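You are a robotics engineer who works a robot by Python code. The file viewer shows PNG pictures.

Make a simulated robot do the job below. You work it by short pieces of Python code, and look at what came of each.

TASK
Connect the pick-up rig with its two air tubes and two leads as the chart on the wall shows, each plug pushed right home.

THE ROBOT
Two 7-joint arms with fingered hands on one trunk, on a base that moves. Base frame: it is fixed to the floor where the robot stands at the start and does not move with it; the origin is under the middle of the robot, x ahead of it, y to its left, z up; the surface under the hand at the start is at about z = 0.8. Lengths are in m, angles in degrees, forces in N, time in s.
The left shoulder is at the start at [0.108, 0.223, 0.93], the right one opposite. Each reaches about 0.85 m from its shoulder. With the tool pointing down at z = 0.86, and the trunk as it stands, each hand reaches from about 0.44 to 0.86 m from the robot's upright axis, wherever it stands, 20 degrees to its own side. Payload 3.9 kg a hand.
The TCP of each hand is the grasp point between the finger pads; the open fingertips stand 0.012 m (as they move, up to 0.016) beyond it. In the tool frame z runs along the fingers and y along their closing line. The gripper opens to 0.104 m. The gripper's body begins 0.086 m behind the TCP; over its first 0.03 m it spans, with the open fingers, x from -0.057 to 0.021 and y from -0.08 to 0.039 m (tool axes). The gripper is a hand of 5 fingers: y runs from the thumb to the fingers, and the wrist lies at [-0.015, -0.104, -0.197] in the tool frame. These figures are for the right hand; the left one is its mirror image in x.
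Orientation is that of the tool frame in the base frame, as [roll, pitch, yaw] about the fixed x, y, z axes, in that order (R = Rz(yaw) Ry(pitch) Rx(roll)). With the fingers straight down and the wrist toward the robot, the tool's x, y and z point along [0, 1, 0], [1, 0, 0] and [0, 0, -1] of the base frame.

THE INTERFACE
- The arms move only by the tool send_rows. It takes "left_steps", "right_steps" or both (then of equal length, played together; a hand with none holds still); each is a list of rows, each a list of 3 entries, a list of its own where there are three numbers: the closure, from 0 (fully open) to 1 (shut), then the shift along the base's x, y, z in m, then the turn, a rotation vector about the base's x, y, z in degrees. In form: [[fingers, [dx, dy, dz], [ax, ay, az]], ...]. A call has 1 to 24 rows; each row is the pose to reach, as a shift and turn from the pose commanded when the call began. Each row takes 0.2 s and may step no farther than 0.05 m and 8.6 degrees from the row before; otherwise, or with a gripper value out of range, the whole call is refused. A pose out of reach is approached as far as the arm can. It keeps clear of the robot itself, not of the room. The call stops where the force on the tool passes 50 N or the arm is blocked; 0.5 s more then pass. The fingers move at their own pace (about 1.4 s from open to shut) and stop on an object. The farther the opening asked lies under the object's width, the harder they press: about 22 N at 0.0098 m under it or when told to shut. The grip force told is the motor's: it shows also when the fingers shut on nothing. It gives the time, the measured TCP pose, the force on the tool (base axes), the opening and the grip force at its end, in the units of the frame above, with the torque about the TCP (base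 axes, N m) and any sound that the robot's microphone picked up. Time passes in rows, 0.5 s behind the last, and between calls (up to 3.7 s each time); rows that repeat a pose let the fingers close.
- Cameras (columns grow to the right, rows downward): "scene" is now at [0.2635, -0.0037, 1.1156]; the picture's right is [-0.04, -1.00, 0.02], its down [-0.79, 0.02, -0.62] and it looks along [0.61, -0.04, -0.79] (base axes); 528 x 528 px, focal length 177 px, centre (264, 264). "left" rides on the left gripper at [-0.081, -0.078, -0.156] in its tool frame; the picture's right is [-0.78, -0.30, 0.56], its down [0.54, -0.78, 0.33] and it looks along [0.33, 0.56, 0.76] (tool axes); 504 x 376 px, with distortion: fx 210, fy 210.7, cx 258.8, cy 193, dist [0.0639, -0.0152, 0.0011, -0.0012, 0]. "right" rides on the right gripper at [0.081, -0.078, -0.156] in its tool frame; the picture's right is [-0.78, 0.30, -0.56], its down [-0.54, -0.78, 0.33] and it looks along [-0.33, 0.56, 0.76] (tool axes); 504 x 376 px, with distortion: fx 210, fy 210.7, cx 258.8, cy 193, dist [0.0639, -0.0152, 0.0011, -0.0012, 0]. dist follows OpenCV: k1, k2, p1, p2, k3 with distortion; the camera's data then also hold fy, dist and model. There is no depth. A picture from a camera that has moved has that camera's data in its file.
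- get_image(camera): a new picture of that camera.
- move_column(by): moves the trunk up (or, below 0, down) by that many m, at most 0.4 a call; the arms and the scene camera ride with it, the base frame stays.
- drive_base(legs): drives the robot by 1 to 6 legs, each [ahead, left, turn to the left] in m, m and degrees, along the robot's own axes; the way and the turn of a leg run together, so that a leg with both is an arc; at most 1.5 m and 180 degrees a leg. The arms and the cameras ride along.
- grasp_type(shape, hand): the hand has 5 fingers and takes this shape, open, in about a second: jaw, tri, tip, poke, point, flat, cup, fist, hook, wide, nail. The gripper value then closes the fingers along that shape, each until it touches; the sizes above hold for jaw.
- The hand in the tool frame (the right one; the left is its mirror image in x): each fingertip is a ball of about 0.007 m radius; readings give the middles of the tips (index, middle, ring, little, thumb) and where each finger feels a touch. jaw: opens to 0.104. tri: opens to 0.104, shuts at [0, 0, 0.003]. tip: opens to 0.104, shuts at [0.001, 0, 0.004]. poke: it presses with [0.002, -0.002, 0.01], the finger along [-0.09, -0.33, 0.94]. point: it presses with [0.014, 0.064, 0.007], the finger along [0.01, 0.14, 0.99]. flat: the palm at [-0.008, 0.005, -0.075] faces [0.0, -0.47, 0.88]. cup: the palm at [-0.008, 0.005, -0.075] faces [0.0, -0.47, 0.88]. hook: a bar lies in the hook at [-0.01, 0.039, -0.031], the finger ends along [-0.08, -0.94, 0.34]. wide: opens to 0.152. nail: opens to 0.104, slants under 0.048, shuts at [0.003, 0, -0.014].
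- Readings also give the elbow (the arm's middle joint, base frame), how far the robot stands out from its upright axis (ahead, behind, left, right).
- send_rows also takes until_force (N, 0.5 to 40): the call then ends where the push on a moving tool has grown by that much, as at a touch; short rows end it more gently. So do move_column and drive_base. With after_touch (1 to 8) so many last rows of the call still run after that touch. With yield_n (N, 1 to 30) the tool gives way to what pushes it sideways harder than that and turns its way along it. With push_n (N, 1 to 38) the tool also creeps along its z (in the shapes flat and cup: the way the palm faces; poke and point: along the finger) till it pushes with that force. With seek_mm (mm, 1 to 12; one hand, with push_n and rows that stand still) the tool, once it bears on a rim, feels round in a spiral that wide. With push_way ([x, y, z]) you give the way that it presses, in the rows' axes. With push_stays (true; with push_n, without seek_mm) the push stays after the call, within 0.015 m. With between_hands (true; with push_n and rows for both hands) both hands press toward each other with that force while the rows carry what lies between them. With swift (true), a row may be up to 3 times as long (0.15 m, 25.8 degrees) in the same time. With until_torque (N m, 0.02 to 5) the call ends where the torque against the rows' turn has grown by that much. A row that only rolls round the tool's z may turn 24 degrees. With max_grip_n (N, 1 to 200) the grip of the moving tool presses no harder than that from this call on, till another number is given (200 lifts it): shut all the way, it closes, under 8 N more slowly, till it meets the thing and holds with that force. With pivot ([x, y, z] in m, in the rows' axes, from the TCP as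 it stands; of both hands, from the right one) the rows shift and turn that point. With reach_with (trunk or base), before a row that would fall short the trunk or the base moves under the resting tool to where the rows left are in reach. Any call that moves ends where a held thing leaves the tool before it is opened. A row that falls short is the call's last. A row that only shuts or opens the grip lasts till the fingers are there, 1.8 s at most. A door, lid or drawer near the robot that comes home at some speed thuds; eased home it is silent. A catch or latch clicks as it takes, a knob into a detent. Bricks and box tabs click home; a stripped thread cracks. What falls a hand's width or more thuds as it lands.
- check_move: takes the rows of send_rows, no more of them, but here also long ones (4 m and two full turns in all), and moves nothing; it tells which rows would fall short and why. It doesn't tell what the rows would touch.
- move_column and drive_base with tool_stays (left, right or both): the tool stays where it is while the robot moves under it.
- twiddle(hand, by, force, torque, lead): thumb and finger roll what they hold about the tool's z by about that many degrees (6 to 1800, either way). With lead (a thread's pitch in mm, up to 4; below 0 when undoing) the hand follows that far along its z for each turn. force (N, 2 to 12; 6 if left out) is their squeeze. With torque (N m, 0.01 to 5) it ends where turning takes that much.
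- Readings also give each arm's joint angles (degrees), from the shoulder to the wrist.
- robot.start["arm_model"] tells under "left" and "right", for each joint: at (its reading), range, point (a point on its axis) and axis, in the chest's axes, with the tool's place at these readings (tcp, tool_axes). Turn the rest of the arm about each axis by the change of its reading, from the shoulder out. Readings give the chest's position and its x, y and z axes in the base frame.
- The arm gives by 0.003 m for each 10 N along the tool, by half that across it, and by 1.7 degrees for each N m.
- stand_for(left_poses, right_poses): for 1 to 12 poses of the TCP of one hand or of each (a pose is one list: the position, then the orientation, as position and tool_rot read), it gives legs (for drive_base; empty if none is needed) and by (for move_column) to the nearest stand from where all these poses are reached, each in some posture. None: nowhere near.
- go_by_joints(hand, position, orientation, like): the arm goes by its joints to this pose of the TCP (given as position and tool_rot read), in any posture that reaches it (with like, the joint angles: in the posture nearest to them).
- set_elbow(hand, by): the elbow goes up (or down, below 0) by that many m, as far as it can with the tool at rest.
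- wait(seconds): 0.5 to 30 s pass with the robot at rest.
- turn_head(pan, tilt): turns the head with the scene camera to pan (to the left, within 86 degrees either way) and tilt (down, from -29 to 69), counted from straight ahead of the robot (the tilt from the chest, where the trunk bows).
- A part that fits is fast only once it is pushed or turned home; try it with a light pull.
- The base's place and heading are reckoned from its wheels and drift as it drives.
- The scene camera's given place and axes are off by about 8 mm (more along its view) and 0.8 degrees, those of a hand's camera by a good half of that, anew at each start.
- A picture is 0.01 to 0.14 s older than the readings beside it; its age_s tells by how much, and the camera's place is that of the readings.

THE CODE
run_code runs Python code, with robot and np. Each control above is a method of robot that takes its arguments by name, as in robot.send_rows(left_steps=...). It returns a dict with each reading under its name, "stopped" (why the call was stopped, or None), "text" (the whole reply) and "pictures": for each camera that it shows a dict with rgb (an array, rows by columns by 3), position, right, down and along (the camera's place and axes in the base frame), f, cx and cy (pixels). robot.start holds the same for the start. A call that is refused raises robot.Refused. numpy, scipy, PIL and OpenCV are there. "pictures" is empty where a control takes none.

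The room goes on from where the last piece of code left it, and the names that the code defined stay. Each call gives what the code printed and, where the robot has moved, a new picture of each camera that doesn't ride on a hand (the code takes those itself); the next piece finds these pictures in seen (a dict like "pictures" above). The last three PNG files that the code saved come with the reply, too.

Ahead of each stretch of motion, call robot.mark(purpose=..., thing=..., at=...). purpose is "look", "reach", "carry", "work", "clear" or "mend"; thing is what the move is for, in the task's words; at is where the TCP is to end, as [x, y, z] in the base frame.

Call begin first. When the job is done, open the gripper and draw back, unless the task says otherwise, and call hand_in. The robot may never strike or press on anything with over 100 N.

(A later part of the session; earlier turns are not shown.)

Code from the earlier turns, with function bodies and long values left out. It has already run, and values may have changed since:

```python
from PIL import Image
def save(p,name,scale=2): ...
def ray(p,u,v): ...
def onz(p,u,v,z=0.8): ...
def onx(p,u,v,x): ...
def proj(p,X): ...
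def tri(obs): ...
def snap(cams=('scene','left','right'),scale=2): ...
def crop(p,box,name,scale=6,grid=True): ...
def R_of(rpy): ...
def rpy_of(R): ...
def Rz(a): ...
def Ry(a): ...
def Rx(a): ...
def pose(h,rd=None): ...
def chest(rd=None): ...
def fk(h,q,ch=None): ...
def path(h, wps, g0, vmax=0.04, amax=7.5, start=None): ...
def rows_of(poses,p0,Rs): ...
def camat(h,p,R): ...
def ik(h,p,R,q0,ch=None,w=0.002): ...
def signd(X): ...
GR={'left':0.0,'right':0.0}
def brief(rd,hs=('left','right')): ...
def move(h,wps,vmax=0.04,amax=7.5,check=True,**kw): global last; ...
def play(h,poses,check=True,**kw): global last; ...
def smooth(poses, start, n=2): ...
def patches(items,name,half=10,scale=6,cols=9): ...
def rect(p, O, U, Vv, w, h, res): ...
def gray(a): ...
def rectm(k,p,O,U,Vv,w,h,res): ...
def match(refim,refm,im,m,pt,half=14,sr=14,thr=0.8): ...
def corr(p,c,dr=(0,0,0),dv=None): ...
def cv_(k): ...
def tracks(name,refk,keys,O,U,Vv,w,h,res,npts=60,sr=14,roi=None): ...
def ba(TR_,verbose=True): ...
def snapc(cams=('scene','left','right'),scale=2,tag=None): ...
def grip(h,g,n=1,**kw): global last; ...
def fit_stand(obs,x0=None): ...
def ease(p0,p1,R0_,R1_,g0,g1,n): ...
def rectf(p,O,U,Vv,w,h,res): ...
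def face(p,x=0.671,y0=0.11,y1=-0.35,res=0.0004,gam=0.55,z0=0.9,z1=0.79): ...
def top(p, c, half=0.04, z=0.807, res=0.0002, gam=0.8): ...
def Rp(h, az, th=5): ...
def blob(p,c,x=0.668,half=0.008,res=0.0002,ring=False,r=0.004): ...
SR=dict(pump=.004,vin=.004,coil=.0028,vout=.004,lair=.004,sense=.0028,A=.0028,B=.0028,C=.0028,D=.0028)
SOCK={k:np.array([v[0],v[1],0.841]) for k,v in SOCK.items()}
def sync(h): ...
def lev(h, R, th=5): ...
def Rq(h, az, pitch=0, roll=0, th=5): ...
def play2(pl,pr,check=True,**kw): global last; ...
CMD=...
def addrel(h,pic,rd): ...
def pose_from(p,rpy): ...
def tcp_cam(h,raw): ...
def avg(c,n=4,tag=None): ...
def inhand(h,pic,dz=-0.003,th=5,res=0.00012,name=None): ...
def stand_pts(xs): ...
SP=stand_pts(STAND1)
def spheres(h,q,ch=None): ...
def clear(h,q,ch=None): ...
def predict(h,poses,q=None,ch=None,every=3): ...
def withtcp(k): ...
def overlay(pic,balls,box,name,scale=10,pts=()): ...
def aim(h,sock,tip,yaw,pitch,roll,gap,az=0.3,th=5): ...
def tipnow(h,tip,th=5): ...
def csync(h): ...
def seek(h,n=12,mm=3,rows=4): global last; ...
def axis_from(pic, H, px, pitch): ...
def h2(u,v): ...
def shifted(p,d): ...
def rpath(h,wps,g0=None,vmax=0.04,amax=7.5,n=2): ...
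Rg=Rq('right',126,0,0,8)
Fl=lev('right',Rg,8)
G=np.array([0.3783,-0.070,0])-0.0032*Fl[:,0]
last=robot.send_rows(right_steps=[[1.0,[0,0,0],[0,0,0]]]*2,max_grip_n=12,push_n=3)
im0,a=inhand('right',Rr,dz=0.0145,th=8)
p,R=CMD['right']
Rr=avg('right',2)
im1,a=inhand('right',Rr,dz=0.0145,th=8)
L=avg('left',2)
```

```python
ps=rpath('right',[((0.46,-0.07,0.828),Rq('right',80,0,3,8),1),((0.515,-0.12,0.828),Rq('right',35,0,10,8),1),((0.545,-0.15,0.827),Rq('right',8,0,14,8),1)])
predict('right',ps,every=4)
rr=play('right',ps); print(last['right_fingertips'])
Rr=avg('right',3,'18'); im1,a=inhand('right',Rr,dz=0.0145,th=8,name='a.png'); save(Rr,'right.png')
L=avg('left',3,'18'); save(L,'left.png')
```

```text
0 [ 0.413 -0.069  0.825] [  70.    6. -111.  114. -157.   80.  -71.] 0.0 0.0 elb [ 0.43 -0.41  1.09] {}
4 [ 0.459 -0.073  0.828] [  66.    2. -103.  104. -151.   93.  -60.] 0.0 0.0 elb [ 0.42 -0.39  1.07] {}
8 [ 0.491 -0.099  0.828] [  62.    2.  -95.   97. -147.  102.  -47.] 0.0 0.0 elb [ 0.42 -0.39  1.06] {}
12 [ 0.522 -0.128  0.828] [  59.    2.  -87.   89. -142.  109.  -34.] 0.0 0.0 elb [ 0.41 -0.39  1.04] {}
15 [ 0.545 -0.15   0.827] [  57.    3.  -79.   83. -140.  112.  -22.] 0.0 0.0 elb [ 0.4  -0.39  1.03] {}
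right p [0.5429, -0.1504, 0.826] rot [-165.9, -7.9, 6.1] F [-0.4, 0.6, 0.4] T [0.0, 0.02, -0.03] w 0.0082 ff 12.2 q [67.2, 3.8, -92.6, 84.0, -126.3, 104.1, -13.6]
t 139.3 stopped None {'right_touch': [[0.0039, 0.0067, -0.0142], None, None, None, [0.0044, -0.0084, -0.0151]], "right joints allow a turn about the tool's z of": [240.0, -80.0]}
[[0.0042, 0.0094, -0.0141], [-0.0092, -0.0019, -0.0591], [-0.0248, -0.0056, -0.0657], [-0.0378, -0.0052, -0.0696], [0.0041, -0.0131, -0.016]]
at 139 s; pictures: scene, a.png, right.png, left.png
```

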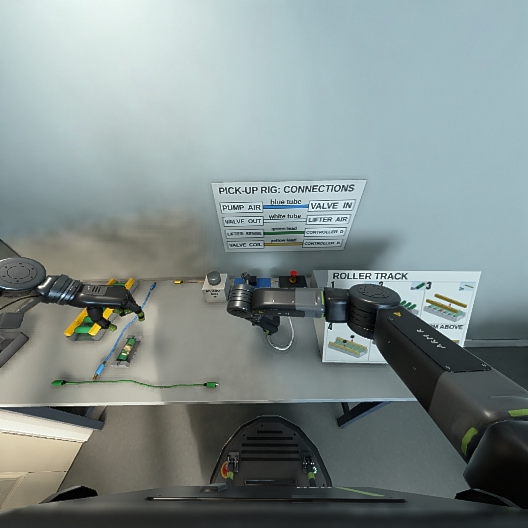

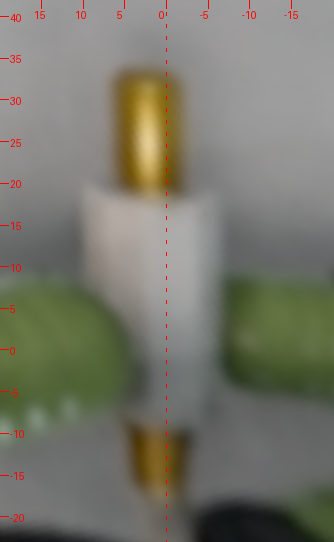

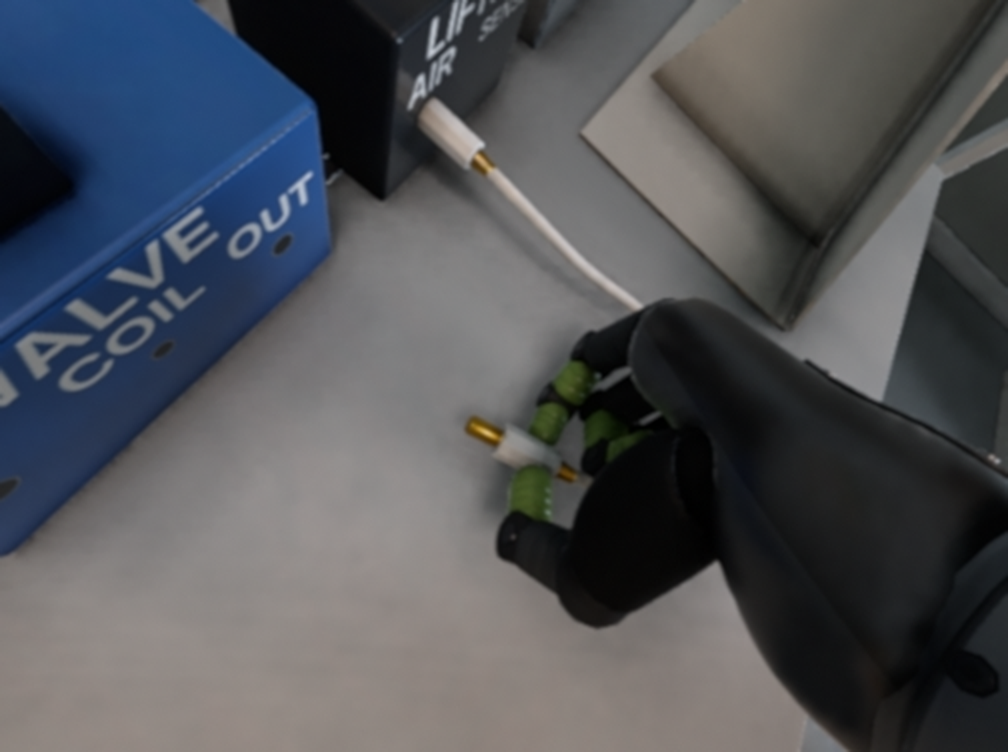

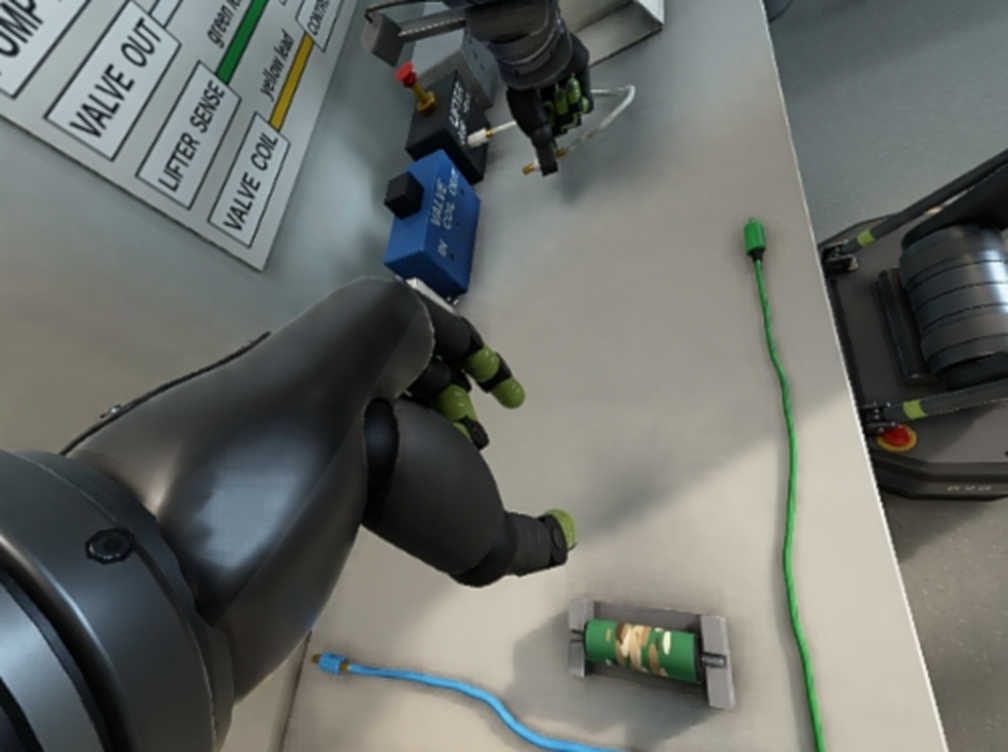

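```python
def gam(p,g=0.7):
    q=dict(p); q['rgb']=255*np.clip(np.asarray(p['rgb'],float)/255,0,1)**g; return q
crop(gam(L),(215,55,300,135),'a.png',12)
crop(gam(Rr),(225,195,300,250),'b.png',12)
SOCK={k:np.array([v[0],v[1],0.840]) for k,v in SOCK.items()}
OFF=np.array([0.001,-0.004,0])
for n in('vin','coil','vout'):
    ob=[]
    for q in(Rr,L):
        X,mx=blob(q,(SOCK[n]+OFF)[1:],x=(SOCK[n]+OFF)[0],r=SR[n]*1.1); ob.append((q,*proj(q,X)[0])); print(n,X,round(mx,2),ob[-1][1:])
    print(' ->',tri(ob))
```

```text
vin [ 0.6685 -0.059   0.8438] 0.23 (np.float64(-9.35862796154197), np.float64(244.59000530036383))
vin [ 0.6685 -0.0616  0.8388] 0.83 (np.float64(225.54735754382205), np.float64(127.95437181077665))
 -> (array([ 0.6679, -0.059 ,  0.8415]), [0.0016, 0.0016])
coil [ 0.669 -0.109  0.837] 0.94 (np.float64(81.31016790228017), np.float64(174.33714130702404))
coil [ 0.669  -0.1114  0.8388] 0.75 (np.float64(228.1432607261249), np.float64(111.45819397546353))
 -> (array([ 0.6673, -0.109 ,  0.8407]), [0.0001, 0.0001])
vout [ 0.6694 -0.1601  0.837 ] 0.92 (np.float64(140.782907655697), np.float64(122.04648633559033))
vout [ 0.6694 -0.1625  0.8386] 0.76 (np.float64(230.69063720987177), np.float64(95.67626352065834))
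 -> (array([ 0.6673, -0.1588,  0.8412]), [0.0003, 0.0003])
at 139 s; pictures: a.png, b.png
```

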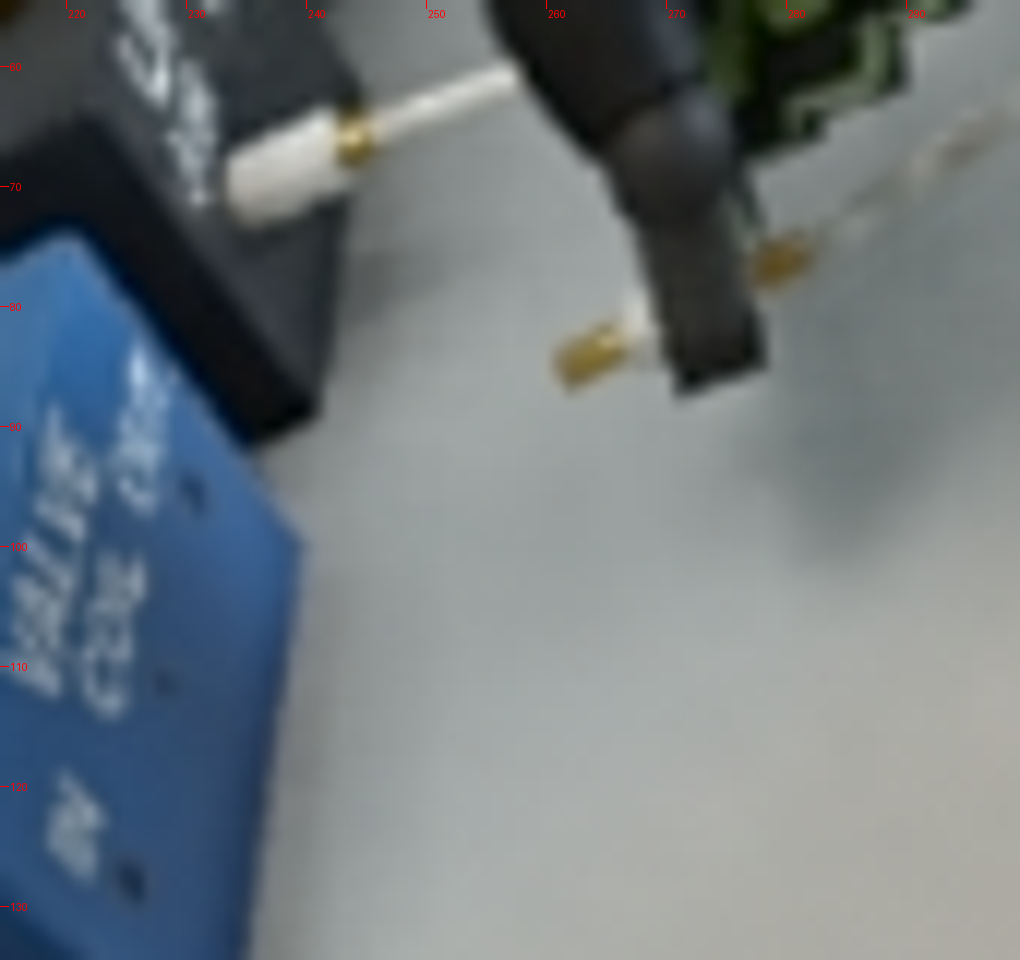

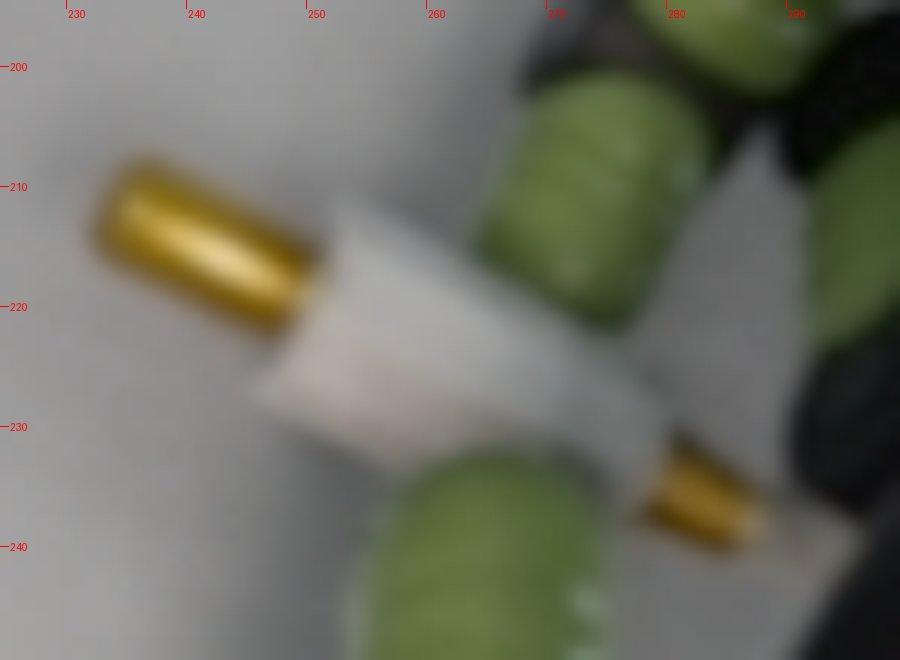

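```python
Tm,e1=tri([(L,263.8,84.3),(Rr,242,214.8)]); Fe,e2=tri([(L,279.6,76.3),(Rr,283,236.3)]); Te,e3=tri([(L,261.2,85.3),(Rr,234.2,211.3)])
p,R=Rr['tcp']; Fl=lev('right',R,8)
for X,e in((Te,e3),(Tm,e1),(Fe,e2)): print(X,Fl.T@(X-p),e)
v=Fl.T@(Tm-Fe); yaw=np.degrees(np.arctan2(v[1],v[0])); pit=np.degrees(np.arcsin(v[2]/np.linalg.norm(v))); print(yaw,pit)
```

```text
[ 0.5769 -0.1457  0.8439] [0.0332 0.0038 0.0175] [0.0002, 0.0002]
[ 0.5706 -0.1471  0.8429] [0.0267 0.003  0.0167] [0.0002, 0.0002]
[ 0.5324 -0.1532  0.8415] [-0.0119  0.0021  0.0156] [0.0006, 0.0006]
1.420522526245768 1.614104138441376
at 139 s; pictures: none, as the robot has not moved
```

```python
sock=np.array([0.6673,-0.1588,0.8412]); tip=np.array([0.0332,0.0036,0.0172]); CMD['right']=Rr['tcp']
pA,RA=aim('right',sock,tip,1.4,1.6,14,0.012,az=0.3,th=8)
ps=ease(CMD['right'][0],pA,CMD['right'][1],RA,1,1,5)
predict('right',ps+[(pA+[0.028,0,0],RA,1)])
rr=play('right',ps)
Rr=avg('right',3,'19'); L=avg('left',3,'19')
tp=Rr['tcp'][0]+lev('right',Rr['tcp'][1],8)@tip; print(tp-sock,proj(L,[tp,sock]))
im1,a=inhand('right',Rr,dz=0.0165,th=8,name='b.png'); save(Rr,'right.png')
crop(gam(L),(210,70,260,115),'a.png',20)
```

```text
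0 [ 0.554 -0.151  0.826] [  67.    3.  -92.   81. -126.  103.  -15.] 0.0 0.0 elb [ 0.43 -0.39  1.08] {}
3 [ 0.612 -0.157  0.825] [  69.   -1.  -90.   63. -124.  100.  -22.] 0.0 0.0 elb [ 0.43 -0.36  1.09] {'valve': (0.04, 'hand')}
5 [ 0.65  -0.158  0.825] [  71.   -6.  -89.   49. -124.   96.  -29.] 0.0 0.0 elb [ 0.43 -0.34  1.1 ] {'valve': (0.002, 'hand'), 'cube': (0.02, 'hand'), 'lifter': (0.011, 'hand')}
right p [0.6203, -0.1582, 0.8241] rot [-166.0, -6.1, -2.4] F [-0.4, 0.7, -0.6] T [0.0, 0.0, 0.01] w 0.0082 ff 11.9 q [69.9, -2.2, -90.0, 60.2, -123.3, 99.1, -22.6]
t 140.8 stopped None {'right_touch': [[0.0034, 0.0057, -0.014], None, None, None, [0.0031, -0.0077, -0.0136]], "right joints allow a turn about the tool's z of": [70.0, -210.0]}
[-0.0109 -0.0012 -0.0004] [[234.2504  93.8767]
 [230.5659  95.6222]]
at 141 s; pictures: scene, b.png, right.png, a.png
```

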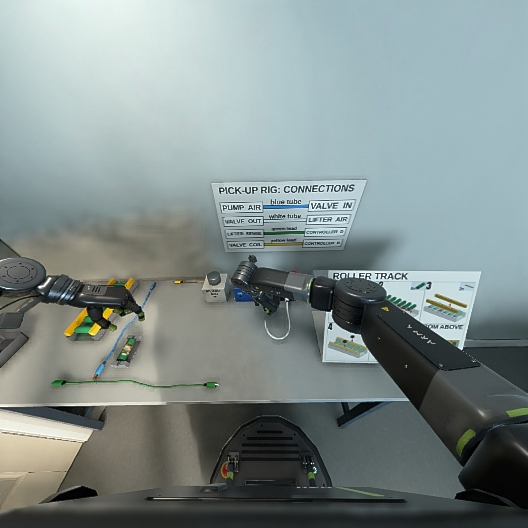

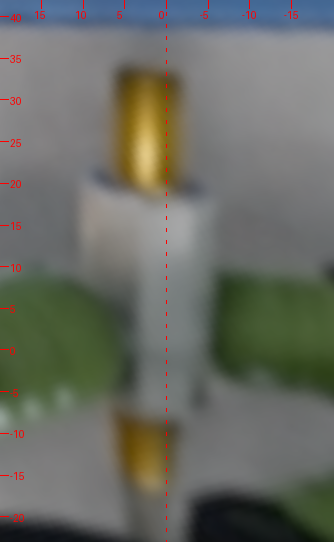

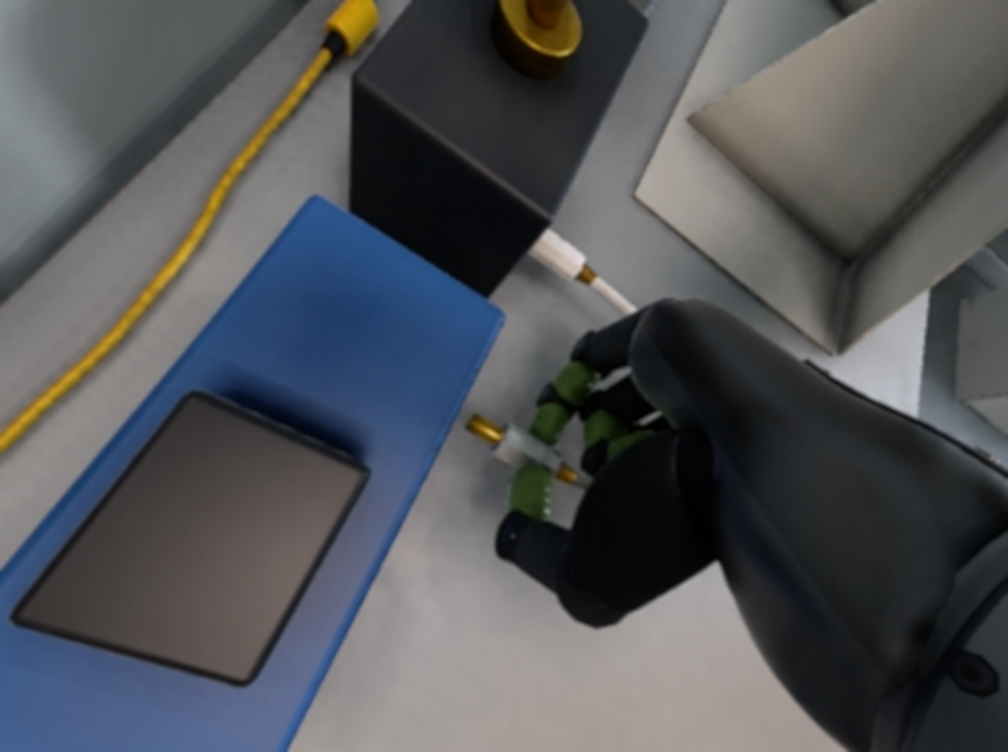

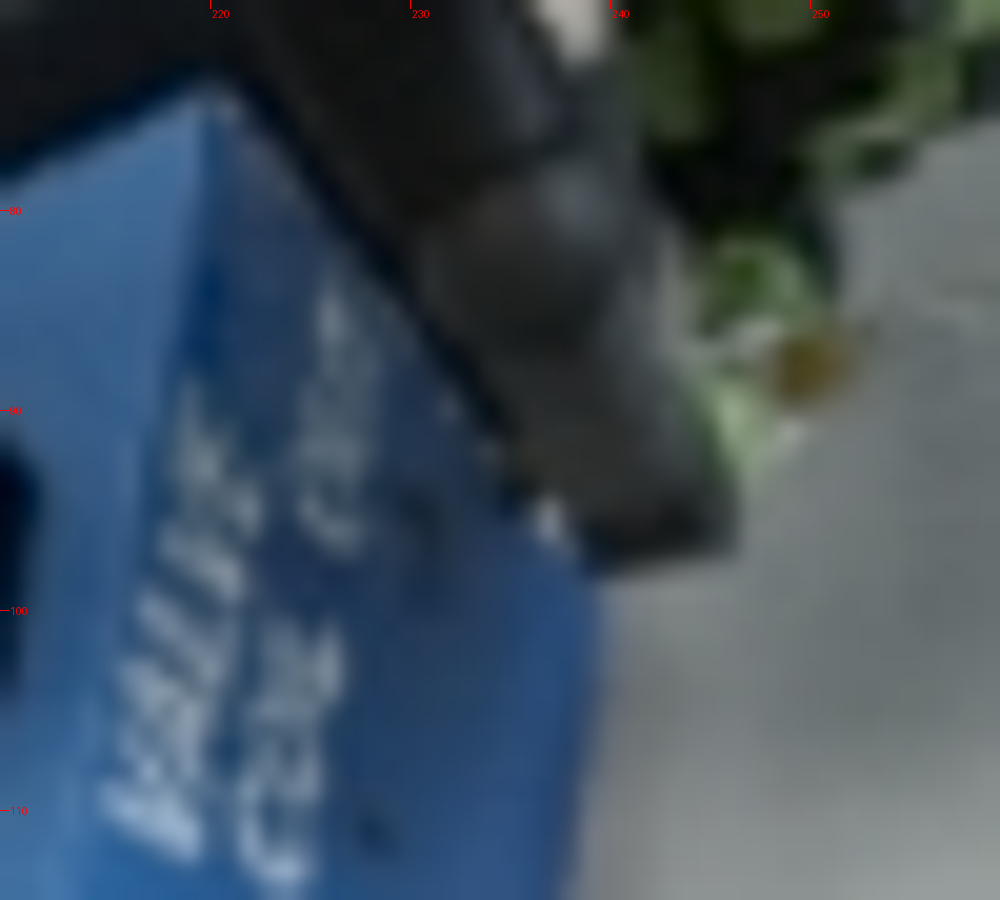

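```python
r18=withtcp('r18')
patches([('18',gam(r18),158,52.5),('19',gam(Rr),252,157.5),('19b',gam(Rr),157,96.5),('18l',gam(r18),199.5,19),('19l',gam(Rr),276,108.5)],'a.png',half=8,scale=12,cols=5)
for z in(0.882,0.886): print(onz(r18,158,52.5,z),onz(Rr,252,157.5,z),'| lifter',onz(r18,199.5,19,z),onz(Rr,276,108.5,z))
print(tri([(r18,158,52.5),(Rr,252,157.5),(L,220,73.5)]))
ye=(a[...,0]-a[...,2])/(a[...,0]+a[...,2]+1)
def brass(a,res=0.00012):
    w=np.clip((a[...,0]-a[...,2])/(a[...,0]+a[...,2]+10)-0.15,0,0.2)*(a[...,0]>a[...,1]*1.05)
    xa=0.042-np.arange(a.shape[0])*res; ya=0.02-np.arange(a.shape[1])*res
    out=[]
    for lo,hi in((0.022,0.026),(0.027,0.031),(-0.015,-0.010)):
        s=w[(xa>lo)&(xa<hi)].sum(0)*(abs(ya)<0.011); out.append((round((lo+hi)/2,4),round(float((s*ya).sum()/(s.sum()+1e-9)),4)))
    return out
print(brass(a),brass(inhand('right',r18,dz=0.0165,th=8)[1]))
print(tri([(L,250,87.8),(Rr,283,235.3)]))
```

```text
[ 0.6703 -0.1848  0.882 ] [ 0.6698 -0.1848  0.882 ] | lifter [ 0.6707 -0.2242  0.882 ] [ 0.6702 -0.2258  0.882 ]
[ 0.6678 -0.1821  0.886 ] [ 0.6704 -0.1827  0.886 ] | lifter [ 0.6682 -0.2201  0.886 ] [ 0.6708 -0.2222  0.886 ]
(array([ 0.6694, -0.1836,  0.885 ]), [0.0009, 0.0009, 0.0011])
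[(0.024, 0.0024), (0.029, 0.0023), (-0.0125, 0.0027)] [(0.024, 0.0032), (0.029, 0.0033), (-0.0125, 0.0021)]
(array([ 0.6111, -0.1614,  0.839 ]), [0.001, 0.001])
at 141 s; pictures: a.png
```

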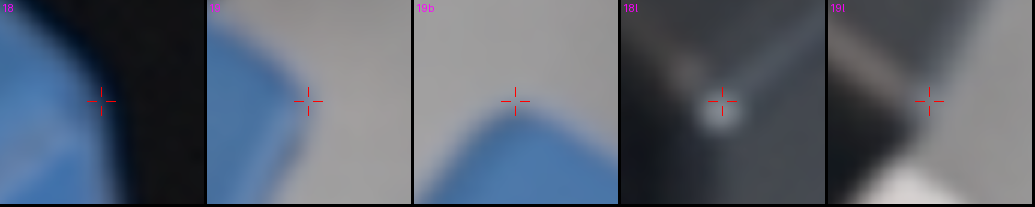

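```python
robot.mark(purpose="work",thing="white tube's plug into VALVE OUT",at=[0.65,-0.158,0.825])
p,R=CMD['right']; Fl=lev('right',R,8); tp=p+Fl@tip
R2=Rz(1.5)@R; p2=tp+[0.004,0.0017,0.0005]-lev('right',R2,8)@tip
rr=move('right',[(p2,R2,1),(p2+[0.02,0.0001,0],R2,1)],vmax=0.003,until_force=5)
Rr=avg('right',1); im1,a=inhand('right',Rr,dz=0.0165,th=8,name='b.png')
print(Rr['tcp'][0]+lev('right',Rr['tcp'][1],8)@tip-sock,last['right_fingertips'],brass(a))
```

```text
right p [0.6401, -0.158, 0.8246] rot [-165.7, -6.0, -1.2] F [-2.8, 0.1, -0.6] T [0.03, -0.04, -0.02] w 0.0083 ff 11.8 q [70.8, -4.3, -90.1, 53.9, -123.1, 96.4, -27.5]
t 143.3 stopped stopped in row 9 (right hand): the force on the tool changed by as much as was asked; the commanded pose now lies on the row's line, as far along as the tool got {'right_touch': [[0.0046, 0.0057, -0.0138], None, None, None, [0.004, -0.0091, -0.0142]], "right joints allow a turn about the tool's z of": [40.0, -200.0], 'stopped in row 9 (right hand)': "the force on the tool changed by as much as was asked; the commanded pose now lies on the row's line, as far along as the tool got"}
[ 0.0075  0.0006 -0.0001] [[0.0042, 0.0094, -0.0141], [-0.0092, -0.0019, -0.0591], [-0.0248, -0.0056, -0.0657], [-0.0378, -0.0052, -0.0696], [0.0041, -0.0131, -0.016]] [(0.024, 0.0), (0.029, 0.0), (-0.0125, 0.0032)]
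at 143 s; pictures: scene, b.png
```

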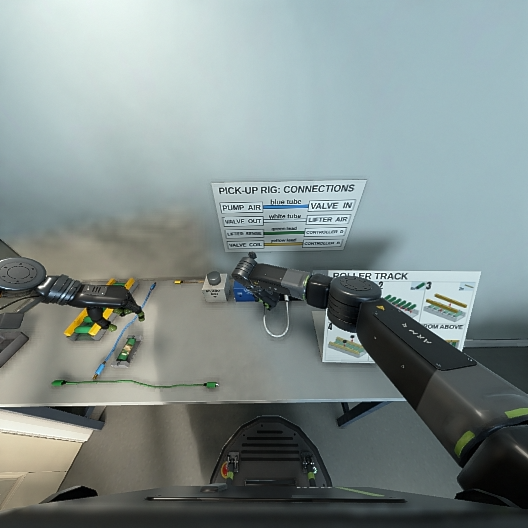

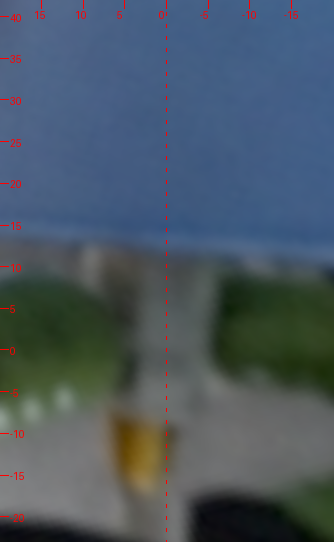

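```python
p,R=CMD['right']
rr=move('right',[(p+[0.001,0,0],R,1),(p+[0.021,0.0001,0],R,1)],vmax=0.003,until_force=20,max_grip_n=200)
Rr=avg('right',1); im1,a=inhand('right',Rr,dz=0.0165,th=8,name='b.png')
print(Rr['tcp'][0]+lev('right',Rr['tcp'][1],8)@tip-sock,last['right_fingertips'],brass(a))
```

```text
right p [0.6516, -0.157, 0.824] rot [-165.5, -6.0, -1.4] F [-22.7, -3.5, 1.7] T [0.04, -0.31, -0.19] w 0.0079 ff 21.9 q [71.3, -6.7, -90.2, 47.3, -122.7, 94.6, -31.2]
t 145.3 stopped None {'right_touch': [[0.004, 0.0059, -0.0138], None, None, None, [0.0002, -0.0073, -0.0147]], "right joints allow a turn about the tool's z of": [20.0, -200.0], 'heard': 'snap'}
[0.0189 0.0008 0.0007] [[0.0042, 0.0094, -0.0141], [-0.0092, -0.0019, -0.0591], [-0.0248, -0.0056, -0.0657], [-0.0378, -0.0052, -0.0696], [0.0002, -0.0122, -0.0162]] [(0.024, 0.0), (0.029, 0.0), (-0.0125, 0.0032)]
at 145 s; pictures: scene, b.png
```

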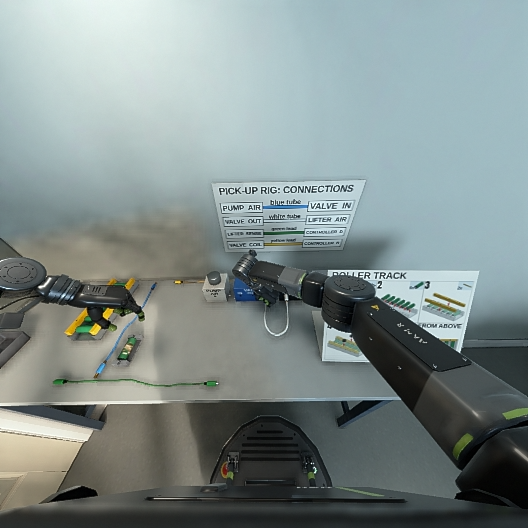

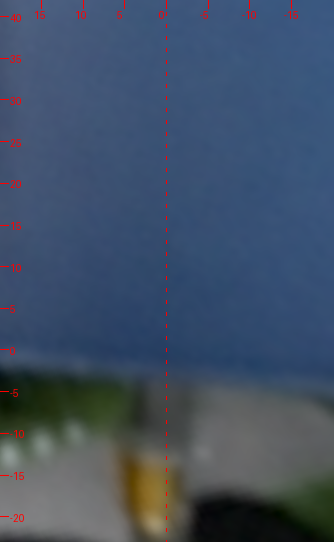

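```python
def pulltest(h,d):
    p,R=CMD[h]
    return play(h,[(p+[-d*0.35,0,0],R,1),(p+[-d*0.7,0,0],R,1)]+[(p+[-d,0,0],R,1)]*3,check=False)
rr=pulltest('right',0.016)
robot.mark(purpose="clear",thing="white tube's plug in VALVE OUT",at=[0.585,-0.165,0.88])
p,R=CMD['right']
rr=play('right',[(p+[0.001,0,0],R,0.72)],check=False)
ps=rpath('right',[(p-0.035*R[:,2]+[-0.003,0,0],R,0.72),((0.595,-0.165,0.885),Rq('right',3,0,14,8),0.72)],vmax=0.02,n=1)
rr=play('right',ps)
Rr=avg('right',2,'20'); save(Rr,'right.png')
Image.fromarray(top(Rr,(0.655,-0.159),z=0.840,half=0.04,res=0.0001,gam=0.6)).save('a.png')
L=avg('left',2,'20'); crop(gam(L),(200,20,340,130),'b.png',7)
```

```text
right p [0.648, -0.1577, 0.8265] rot [-165.5, -6.1, -1.3] F [5.3, 1.4, 0.8] T [-0.02, 0.09, 0.02] w 0.0076 ff 22.6 q [71.2, -4.9, -90.2, 52.0, -122.9, 95.7, -28.7]
t 146.4 stopped None {'left_mean force': [0.57, 0.14, 0.06], 'right_mean force': [3.58, 0.08, 0.01], 'right_touch': [[0.0033, 0.0056, -0.014], None, None, None, [0.0016, -0.008, -0.0139]], "right joints allow a turn about the tool's z of": [30.0, -200.0]}
right p [0.6458, -0.1573, 0.8263] rot [-165.5, -6.0, -1.1] F [-0.1, 0.2, -0.3] T [0.03, 0.01, -0.01] w 0.0295 ff 0.1 q [71.2, -5.1, -90.3, 51.7, -122.8, 95.7, -28.8]
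t 149.4 stopped None {"right joints allow a turn about the tool's z of": [30.0, -200.0]}
right p [0.595, -0.1668, 0.8859] rot [-165.9, -7.8, 0.9] F [-0.8, -0.8, -0.1] T [-0.02, 0.04, 0.02] w 0.0295 ff 0.0 q [77.5, 4.0, -92.6, 77.9, -116.2, 103.5, -15.8]
t 150.9 stopped None {"right joints allow a turn about the tool's z of": [240.0, -200.0]}
at 151 s; pictures: scene, right.png, a.png, b.png
```

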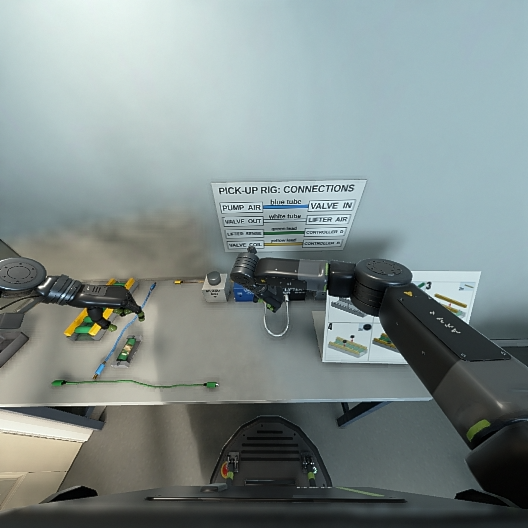

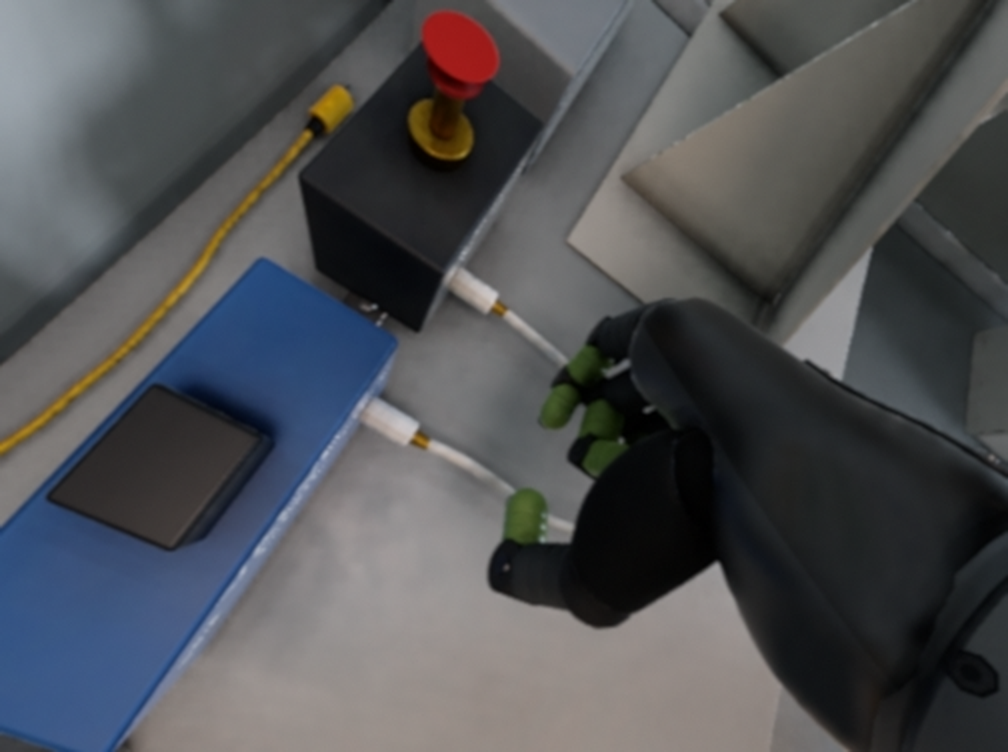

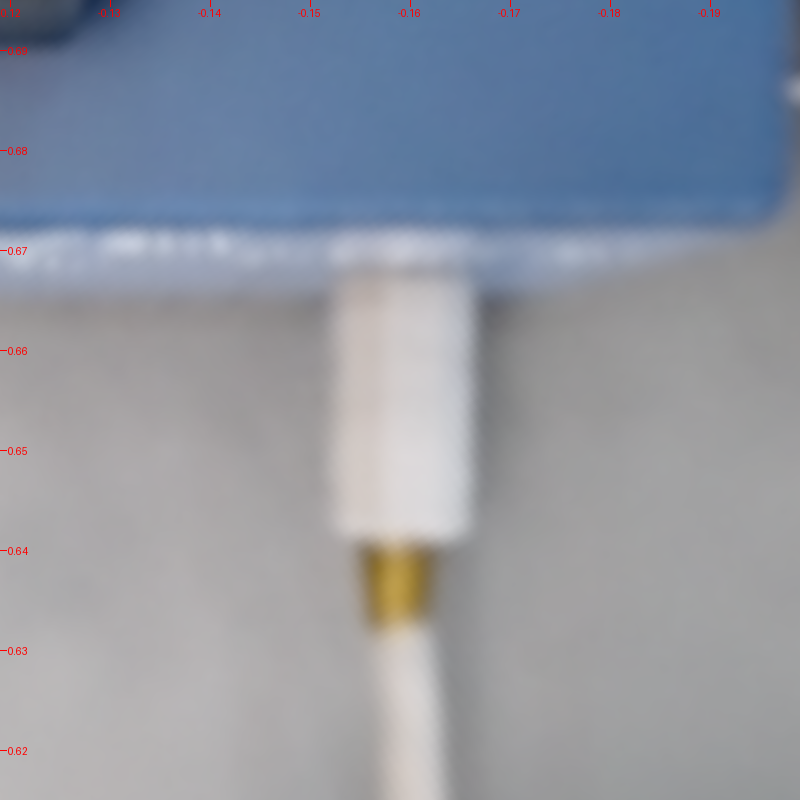

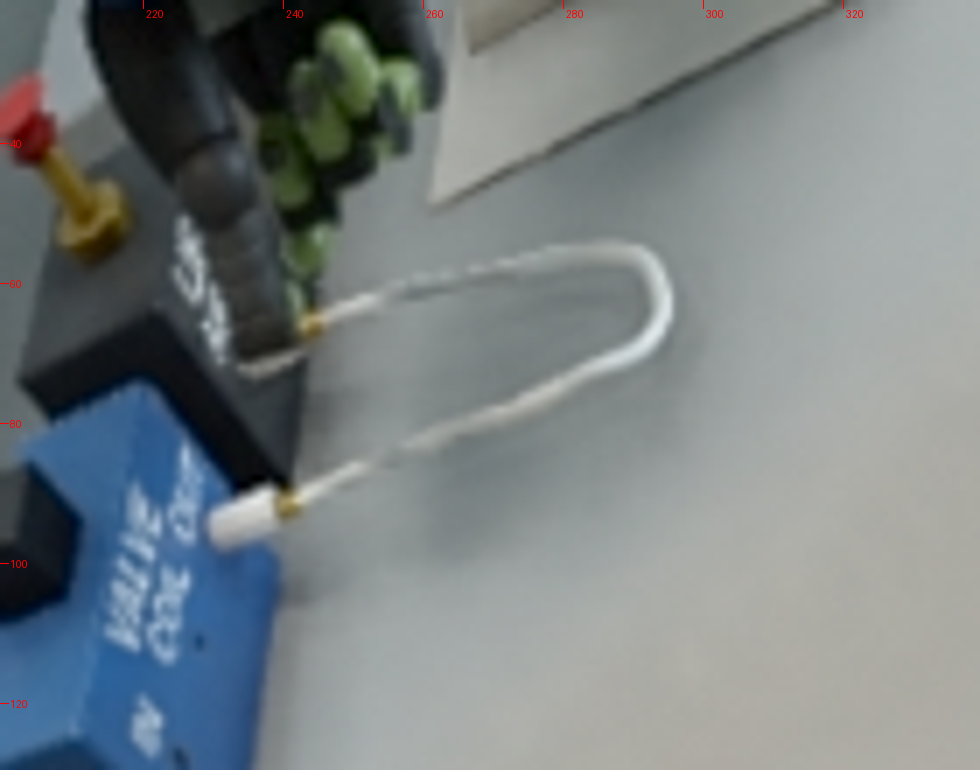

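```python
S=avg('scene',2,'20')
print('loop end',tri([(S,277,335.3),(L,294.3,63)]))
print('base outline',[onz(cv_('s0'),u,v,0.2)[:2].round(3) for u,v in[(267,400),(300,408),(318,425),(333,452),(343,480),(353,515),(235,410),(212,430),(195,470),(185,515)]])
print('leg',onz(S,338,427,0.0),onz(cv_('s0'),371,371,0),onz(cv_('s1'),369,445,0), onz(cv_('s3'),262,372,0))
RF=np.r_[0.305,-0.553,0.803,0,0,np.radians(0)]
SP_old=SP; SP=stand_pts(RF)
def chest_at(x,y,hd):
    c,Rc=chest(); bx,by,bh=last['robot x, y, heading']
    D=Rz(hd-bh); return (D@(c-[bx,by,0])+[x,y,0],D@Rc)
def pinch_pose(h,X,R): return np.array(X)-R@np.array([0.003 if h=='right' else -0.003,0,-0.0148])
qg=[72,-8,-88,52,57,-91,159]
for base in[(0.12,-0.42,0),(0.15,-0.42,0),(0.11,-0.38,-15),(0.11,-0.36,-25)]:
    ch=chest_at(*base); print(base)
    for n in('B','D'):
        for roll in(-25,):
            R=Rq('left',0,0,roll,8)
            for dx in(-0.09,-0.016):
                p=pinch_pose('left',SOCK[n]+[dx,-0.004,0],R); q,e,ea=ik('left',p,R,qg,ch); c=clear('left',q,ch); c.pop('table',None); c.pop('ctrl',None)
                print('  ',n,dx,q.round(0),round(e,4),fk('left',q,ch)[2][3].round(2),c)
SP=SP_old
```

```text
loop end (array([ 0.5067, -0.2025,  0.8209]), [0.0006, 0.0006])
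base outline [array([ 0.26 , -0.009]), array([ 0.229, -0.139]), array([ 0.177, -0.199]), array([ 0.104, -0.236]), array([ 0.039, -0.251]), array([-0.032, -0.26 ]), array([0.233, 0.119]), array([0.179, 0.202]), array([0.08 , 0.246]), array([-0.012,  0.259])]
leg [ 0.3545 -0.5775  0.    ] [ 0.3607 -0.5751  0.    ] [ 0.3575 -0.5831  0.    ] [ 0.3657 -0.5809  0.    ]
(0.12, -0.42, 0)
   B -0.09 [ 68.   6. -89.  78.  58. -94. 167.] 0.0 [ 0.43 -0.18  1.08] {'stand': (-0.015, 'fore')}
   B -0.016 [ 70.  -1. -87.  56.  59. -88. 153.] 0.0 [ 0.44 -0.22  1.1 ] {'stand': (0.007, 'fore')}
   D -0.09 [ 68. -12. -89.  57.  58. -93. 165.] 0.0 [ 0.42 -0.29  1.09] {'stand': (-0.038, 'fore')}
   D -0.016 [ 72. -22. -90.  27.  62. -83. 147.] 0.0025 [ 0.41 -0.34  1.12] {'stand': (-0.02, 'fore')}
(0.15, -0.42, 0)
   B -0.09 [ 65.   7. -88.  85.  56. -97. 171.] 0.0 [ 0.46 -0.18  1.07] {'stand': (-0.004, 'fore')}
   B -0.016 [ 69.   2. -88.  66.  59. -91. 159.] 0.0 [ 0.47 -0.2   1.09] {'stand': (0.025, 'fore')}
   D -0.09 [ 67. -10. -89.  66.  57. -95. 171.] 0.0 [ 0.45 -0.27  1.08] {'stand': (-0.03, 'fore')}
   D -0.016 [ 69. -18. -88.  41.  58. -88. 155.] 0.0 [ 0.45 -0.32  1.1 ] {'stand': (-0.019, 'fore')}
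(0.11, -0.38, -15)
   B -0.09 [  59.   15.  -75.   84.   50. -103.  171.] 0.0 [ 0.46 -0.17  1.05] {'stand': (0.001, 'fore')}
   B -0.016 [ 69.  12. -85.  65.  60. -91. 163.] 0.0 [ 0.48 -0.2   1.1 ] {'stand': (0.036, 'fore')}
   D -0.09 [ 65.  -2. -81.  62.  54. -97. 171.] 0.0 [ 0.46 -0.27  1.07] {'stand': (-0.028, 'fore')}
   D -0.016 [ 71.  -9. -85.  37.  60. -87. 157.] 0.0 [ 0.45 -0.31  1.11] {'stand': (-0.013, 'fore')}
(0.11, -0.36, -25)
   B -0.09 [  48.   20.  -59.   90.   41. -111.  171.] 0.0 [ 0.47 -0.17  1.01] {'stand': (0.012, 'fore')}
   B -0.016 [ 68.  23. -83.  74.  61. -92. 170.] 0.0 [ 0.52 -0.18  1.09] {}
   D -0.09 [  56.    5.  -64.   69.   41. -106.  171.] 0.0 [ 0.47 -0.27  1.03] {'stand': (-0.01, 'fore')}
   D -0.016 [ 70.   4. -83.  50.  61. -90. 165.] 0.0 [ 0.5  -0.29  1.1 ] {'stand': (0.012, 'fore')}
at 151 s; pictures: none, as the robot has not moved
```

```python
def in_tool(pic,u,v,xt):
    p,R=pic['tcp']; o,d=ray(pic,u,v); o=R.T@(o-p); d=R.T@d
    return o+d*(xt-o[0])/d[0]
r19=withtcp('r19')
for n,(u,v),xt in[('index tip',(547,428),0.004),('index DIP',(556,395),0.007),('index mid',(575,378),0.007),('index PIP',(592,350),0.011),('thumb tip',(531,486),0.003),('thumb IP',(524,535),0.006),('thumb MCP',(600,575),0.008)]:
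    print(n,in_tool(r19,*h2(u,v),xt))
ch=chest_at(0.12,-0.02,-0.4)
qg=[71,-5,-90,52,-123,96,-29]
for n,rolls in(('sense',(5,15,25)),('coil',(-15,-5))):
    for roll in rolls:
        R=Rq('right',0,0,roll,8)
        for dx in(-0.11,-0.016):
            p=pinch_pose('right',SOCK[n]+[dx,-0.003,0],R); q,e,ea=ik('right',p,R,qg,ch); c=clear('right',q,ch); c.pop('table',None)
            print('  ',n,roll,dx,q.round(0),round(e,4),fk('right',q,ch)[2][3].round(2),c)
L=avg('left',2); Image.fromarray(np.hstack([top(L,(0.367,0.0),z=0.808),top(withtcp('r17'),(0.367,0.0),z=0.808),top(withtcp('l11'),(0.367,0.0),z=0.808)])).save('a.png')
```

```text
index tip [ 0.004   0.0123 -0.0156]
index DIP [ 0.007   0.0263 -0.0196]
index mid [ 0.007   0.031  -0.0304]
index PIP [ 0.011   0.037  -0.0429]
thumb tip [ 0.003  -0.014  -0.0156]
thumb IP [ 0.006  -0.0352 -0.0259]
thumb MCP [ 0.008  -0.0485 -0.0677]
   sense 5 -0.11 [  70.   44.  -97.  101. -130.   98.  -24.] 0.0 [ 0.36 -0.46  1.12] {'stand': (0.015, 'hand')}
   sense 5 -0.016 [  73.   33.  -95.   77. -128.   92.  -37.] 0.0 [ 0.4  -0.41  1.12] {'stand': (0.018, 'fore'), 'lifter': (0.002, 'hand'), 'cup': (0.026, 'hand'), 'ctrl': (0.019, 'hand')}
   sense 15 -0.11 [  68.   49.  -92.  103. -127.   90.  -28.] 0.0 [ 0.34 -0.48  1.12] {'stand': (0.005, 'hand')}
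   sense 15 -0.016 [  71.   38.  -90.   79. -124.   86.  -40.] 0.0 [ 0.38 -0.43  1.12] {'stand': (-0.0, 'fore'), 'lifter': (0.003, 'hand'), 'cup': (0.026, 'hand'), 'ctrl': (0.014, 'hand')}
   sense 25 -0.11 [  66.   54.  -88.  103. -122.   82.  -32.] 0.0 [ 0.32 -0.5   1.13] {'stand': (-0.001, 'hand')}
   sense 25 -0.016 [  68.   42.  -84.   79. -119.   80.  -45.] 0.0 [ 0.37 -0.45  1.12] {'stand': (-0.016, 'fore'), 'lifter': (0.005, 'hand'), 'cup': (0.026, 'hand'), 'ctrl': (0.011, 'hand')}
   coil -15 -0.11 [  75.   -0. -113.   74. -116.  114.   -9.] 0.0 [ 0.44 -0.23  1.12] {}
   coil -15 -0.016 [  71.   -8. -104.   43. -131.  108.  -32.] 0.0 [ 0.43 -0.18  1.1 ] {'pump': (0.038, 'hand'), 'cyl': (0.028, 'cam'), 'valve': (0.002, 'hand'), 'cube': (0.025, 'hand')}
   coil -5 -0.11 [  70.    8. -100.   81. -125.  114.  -11.] 0.0 [ 0.43 -0.27  1.09] {}
   coil -5 -0.016 [  72.   -1.  -99.   54. -128.  105.  -29.] 0.0 [ 0.44 -0.22  1.11] {'valve': (0.002, 'hand'), 'cube': (0.027, 'hand')}
at 151 s; pictures: a.png
```

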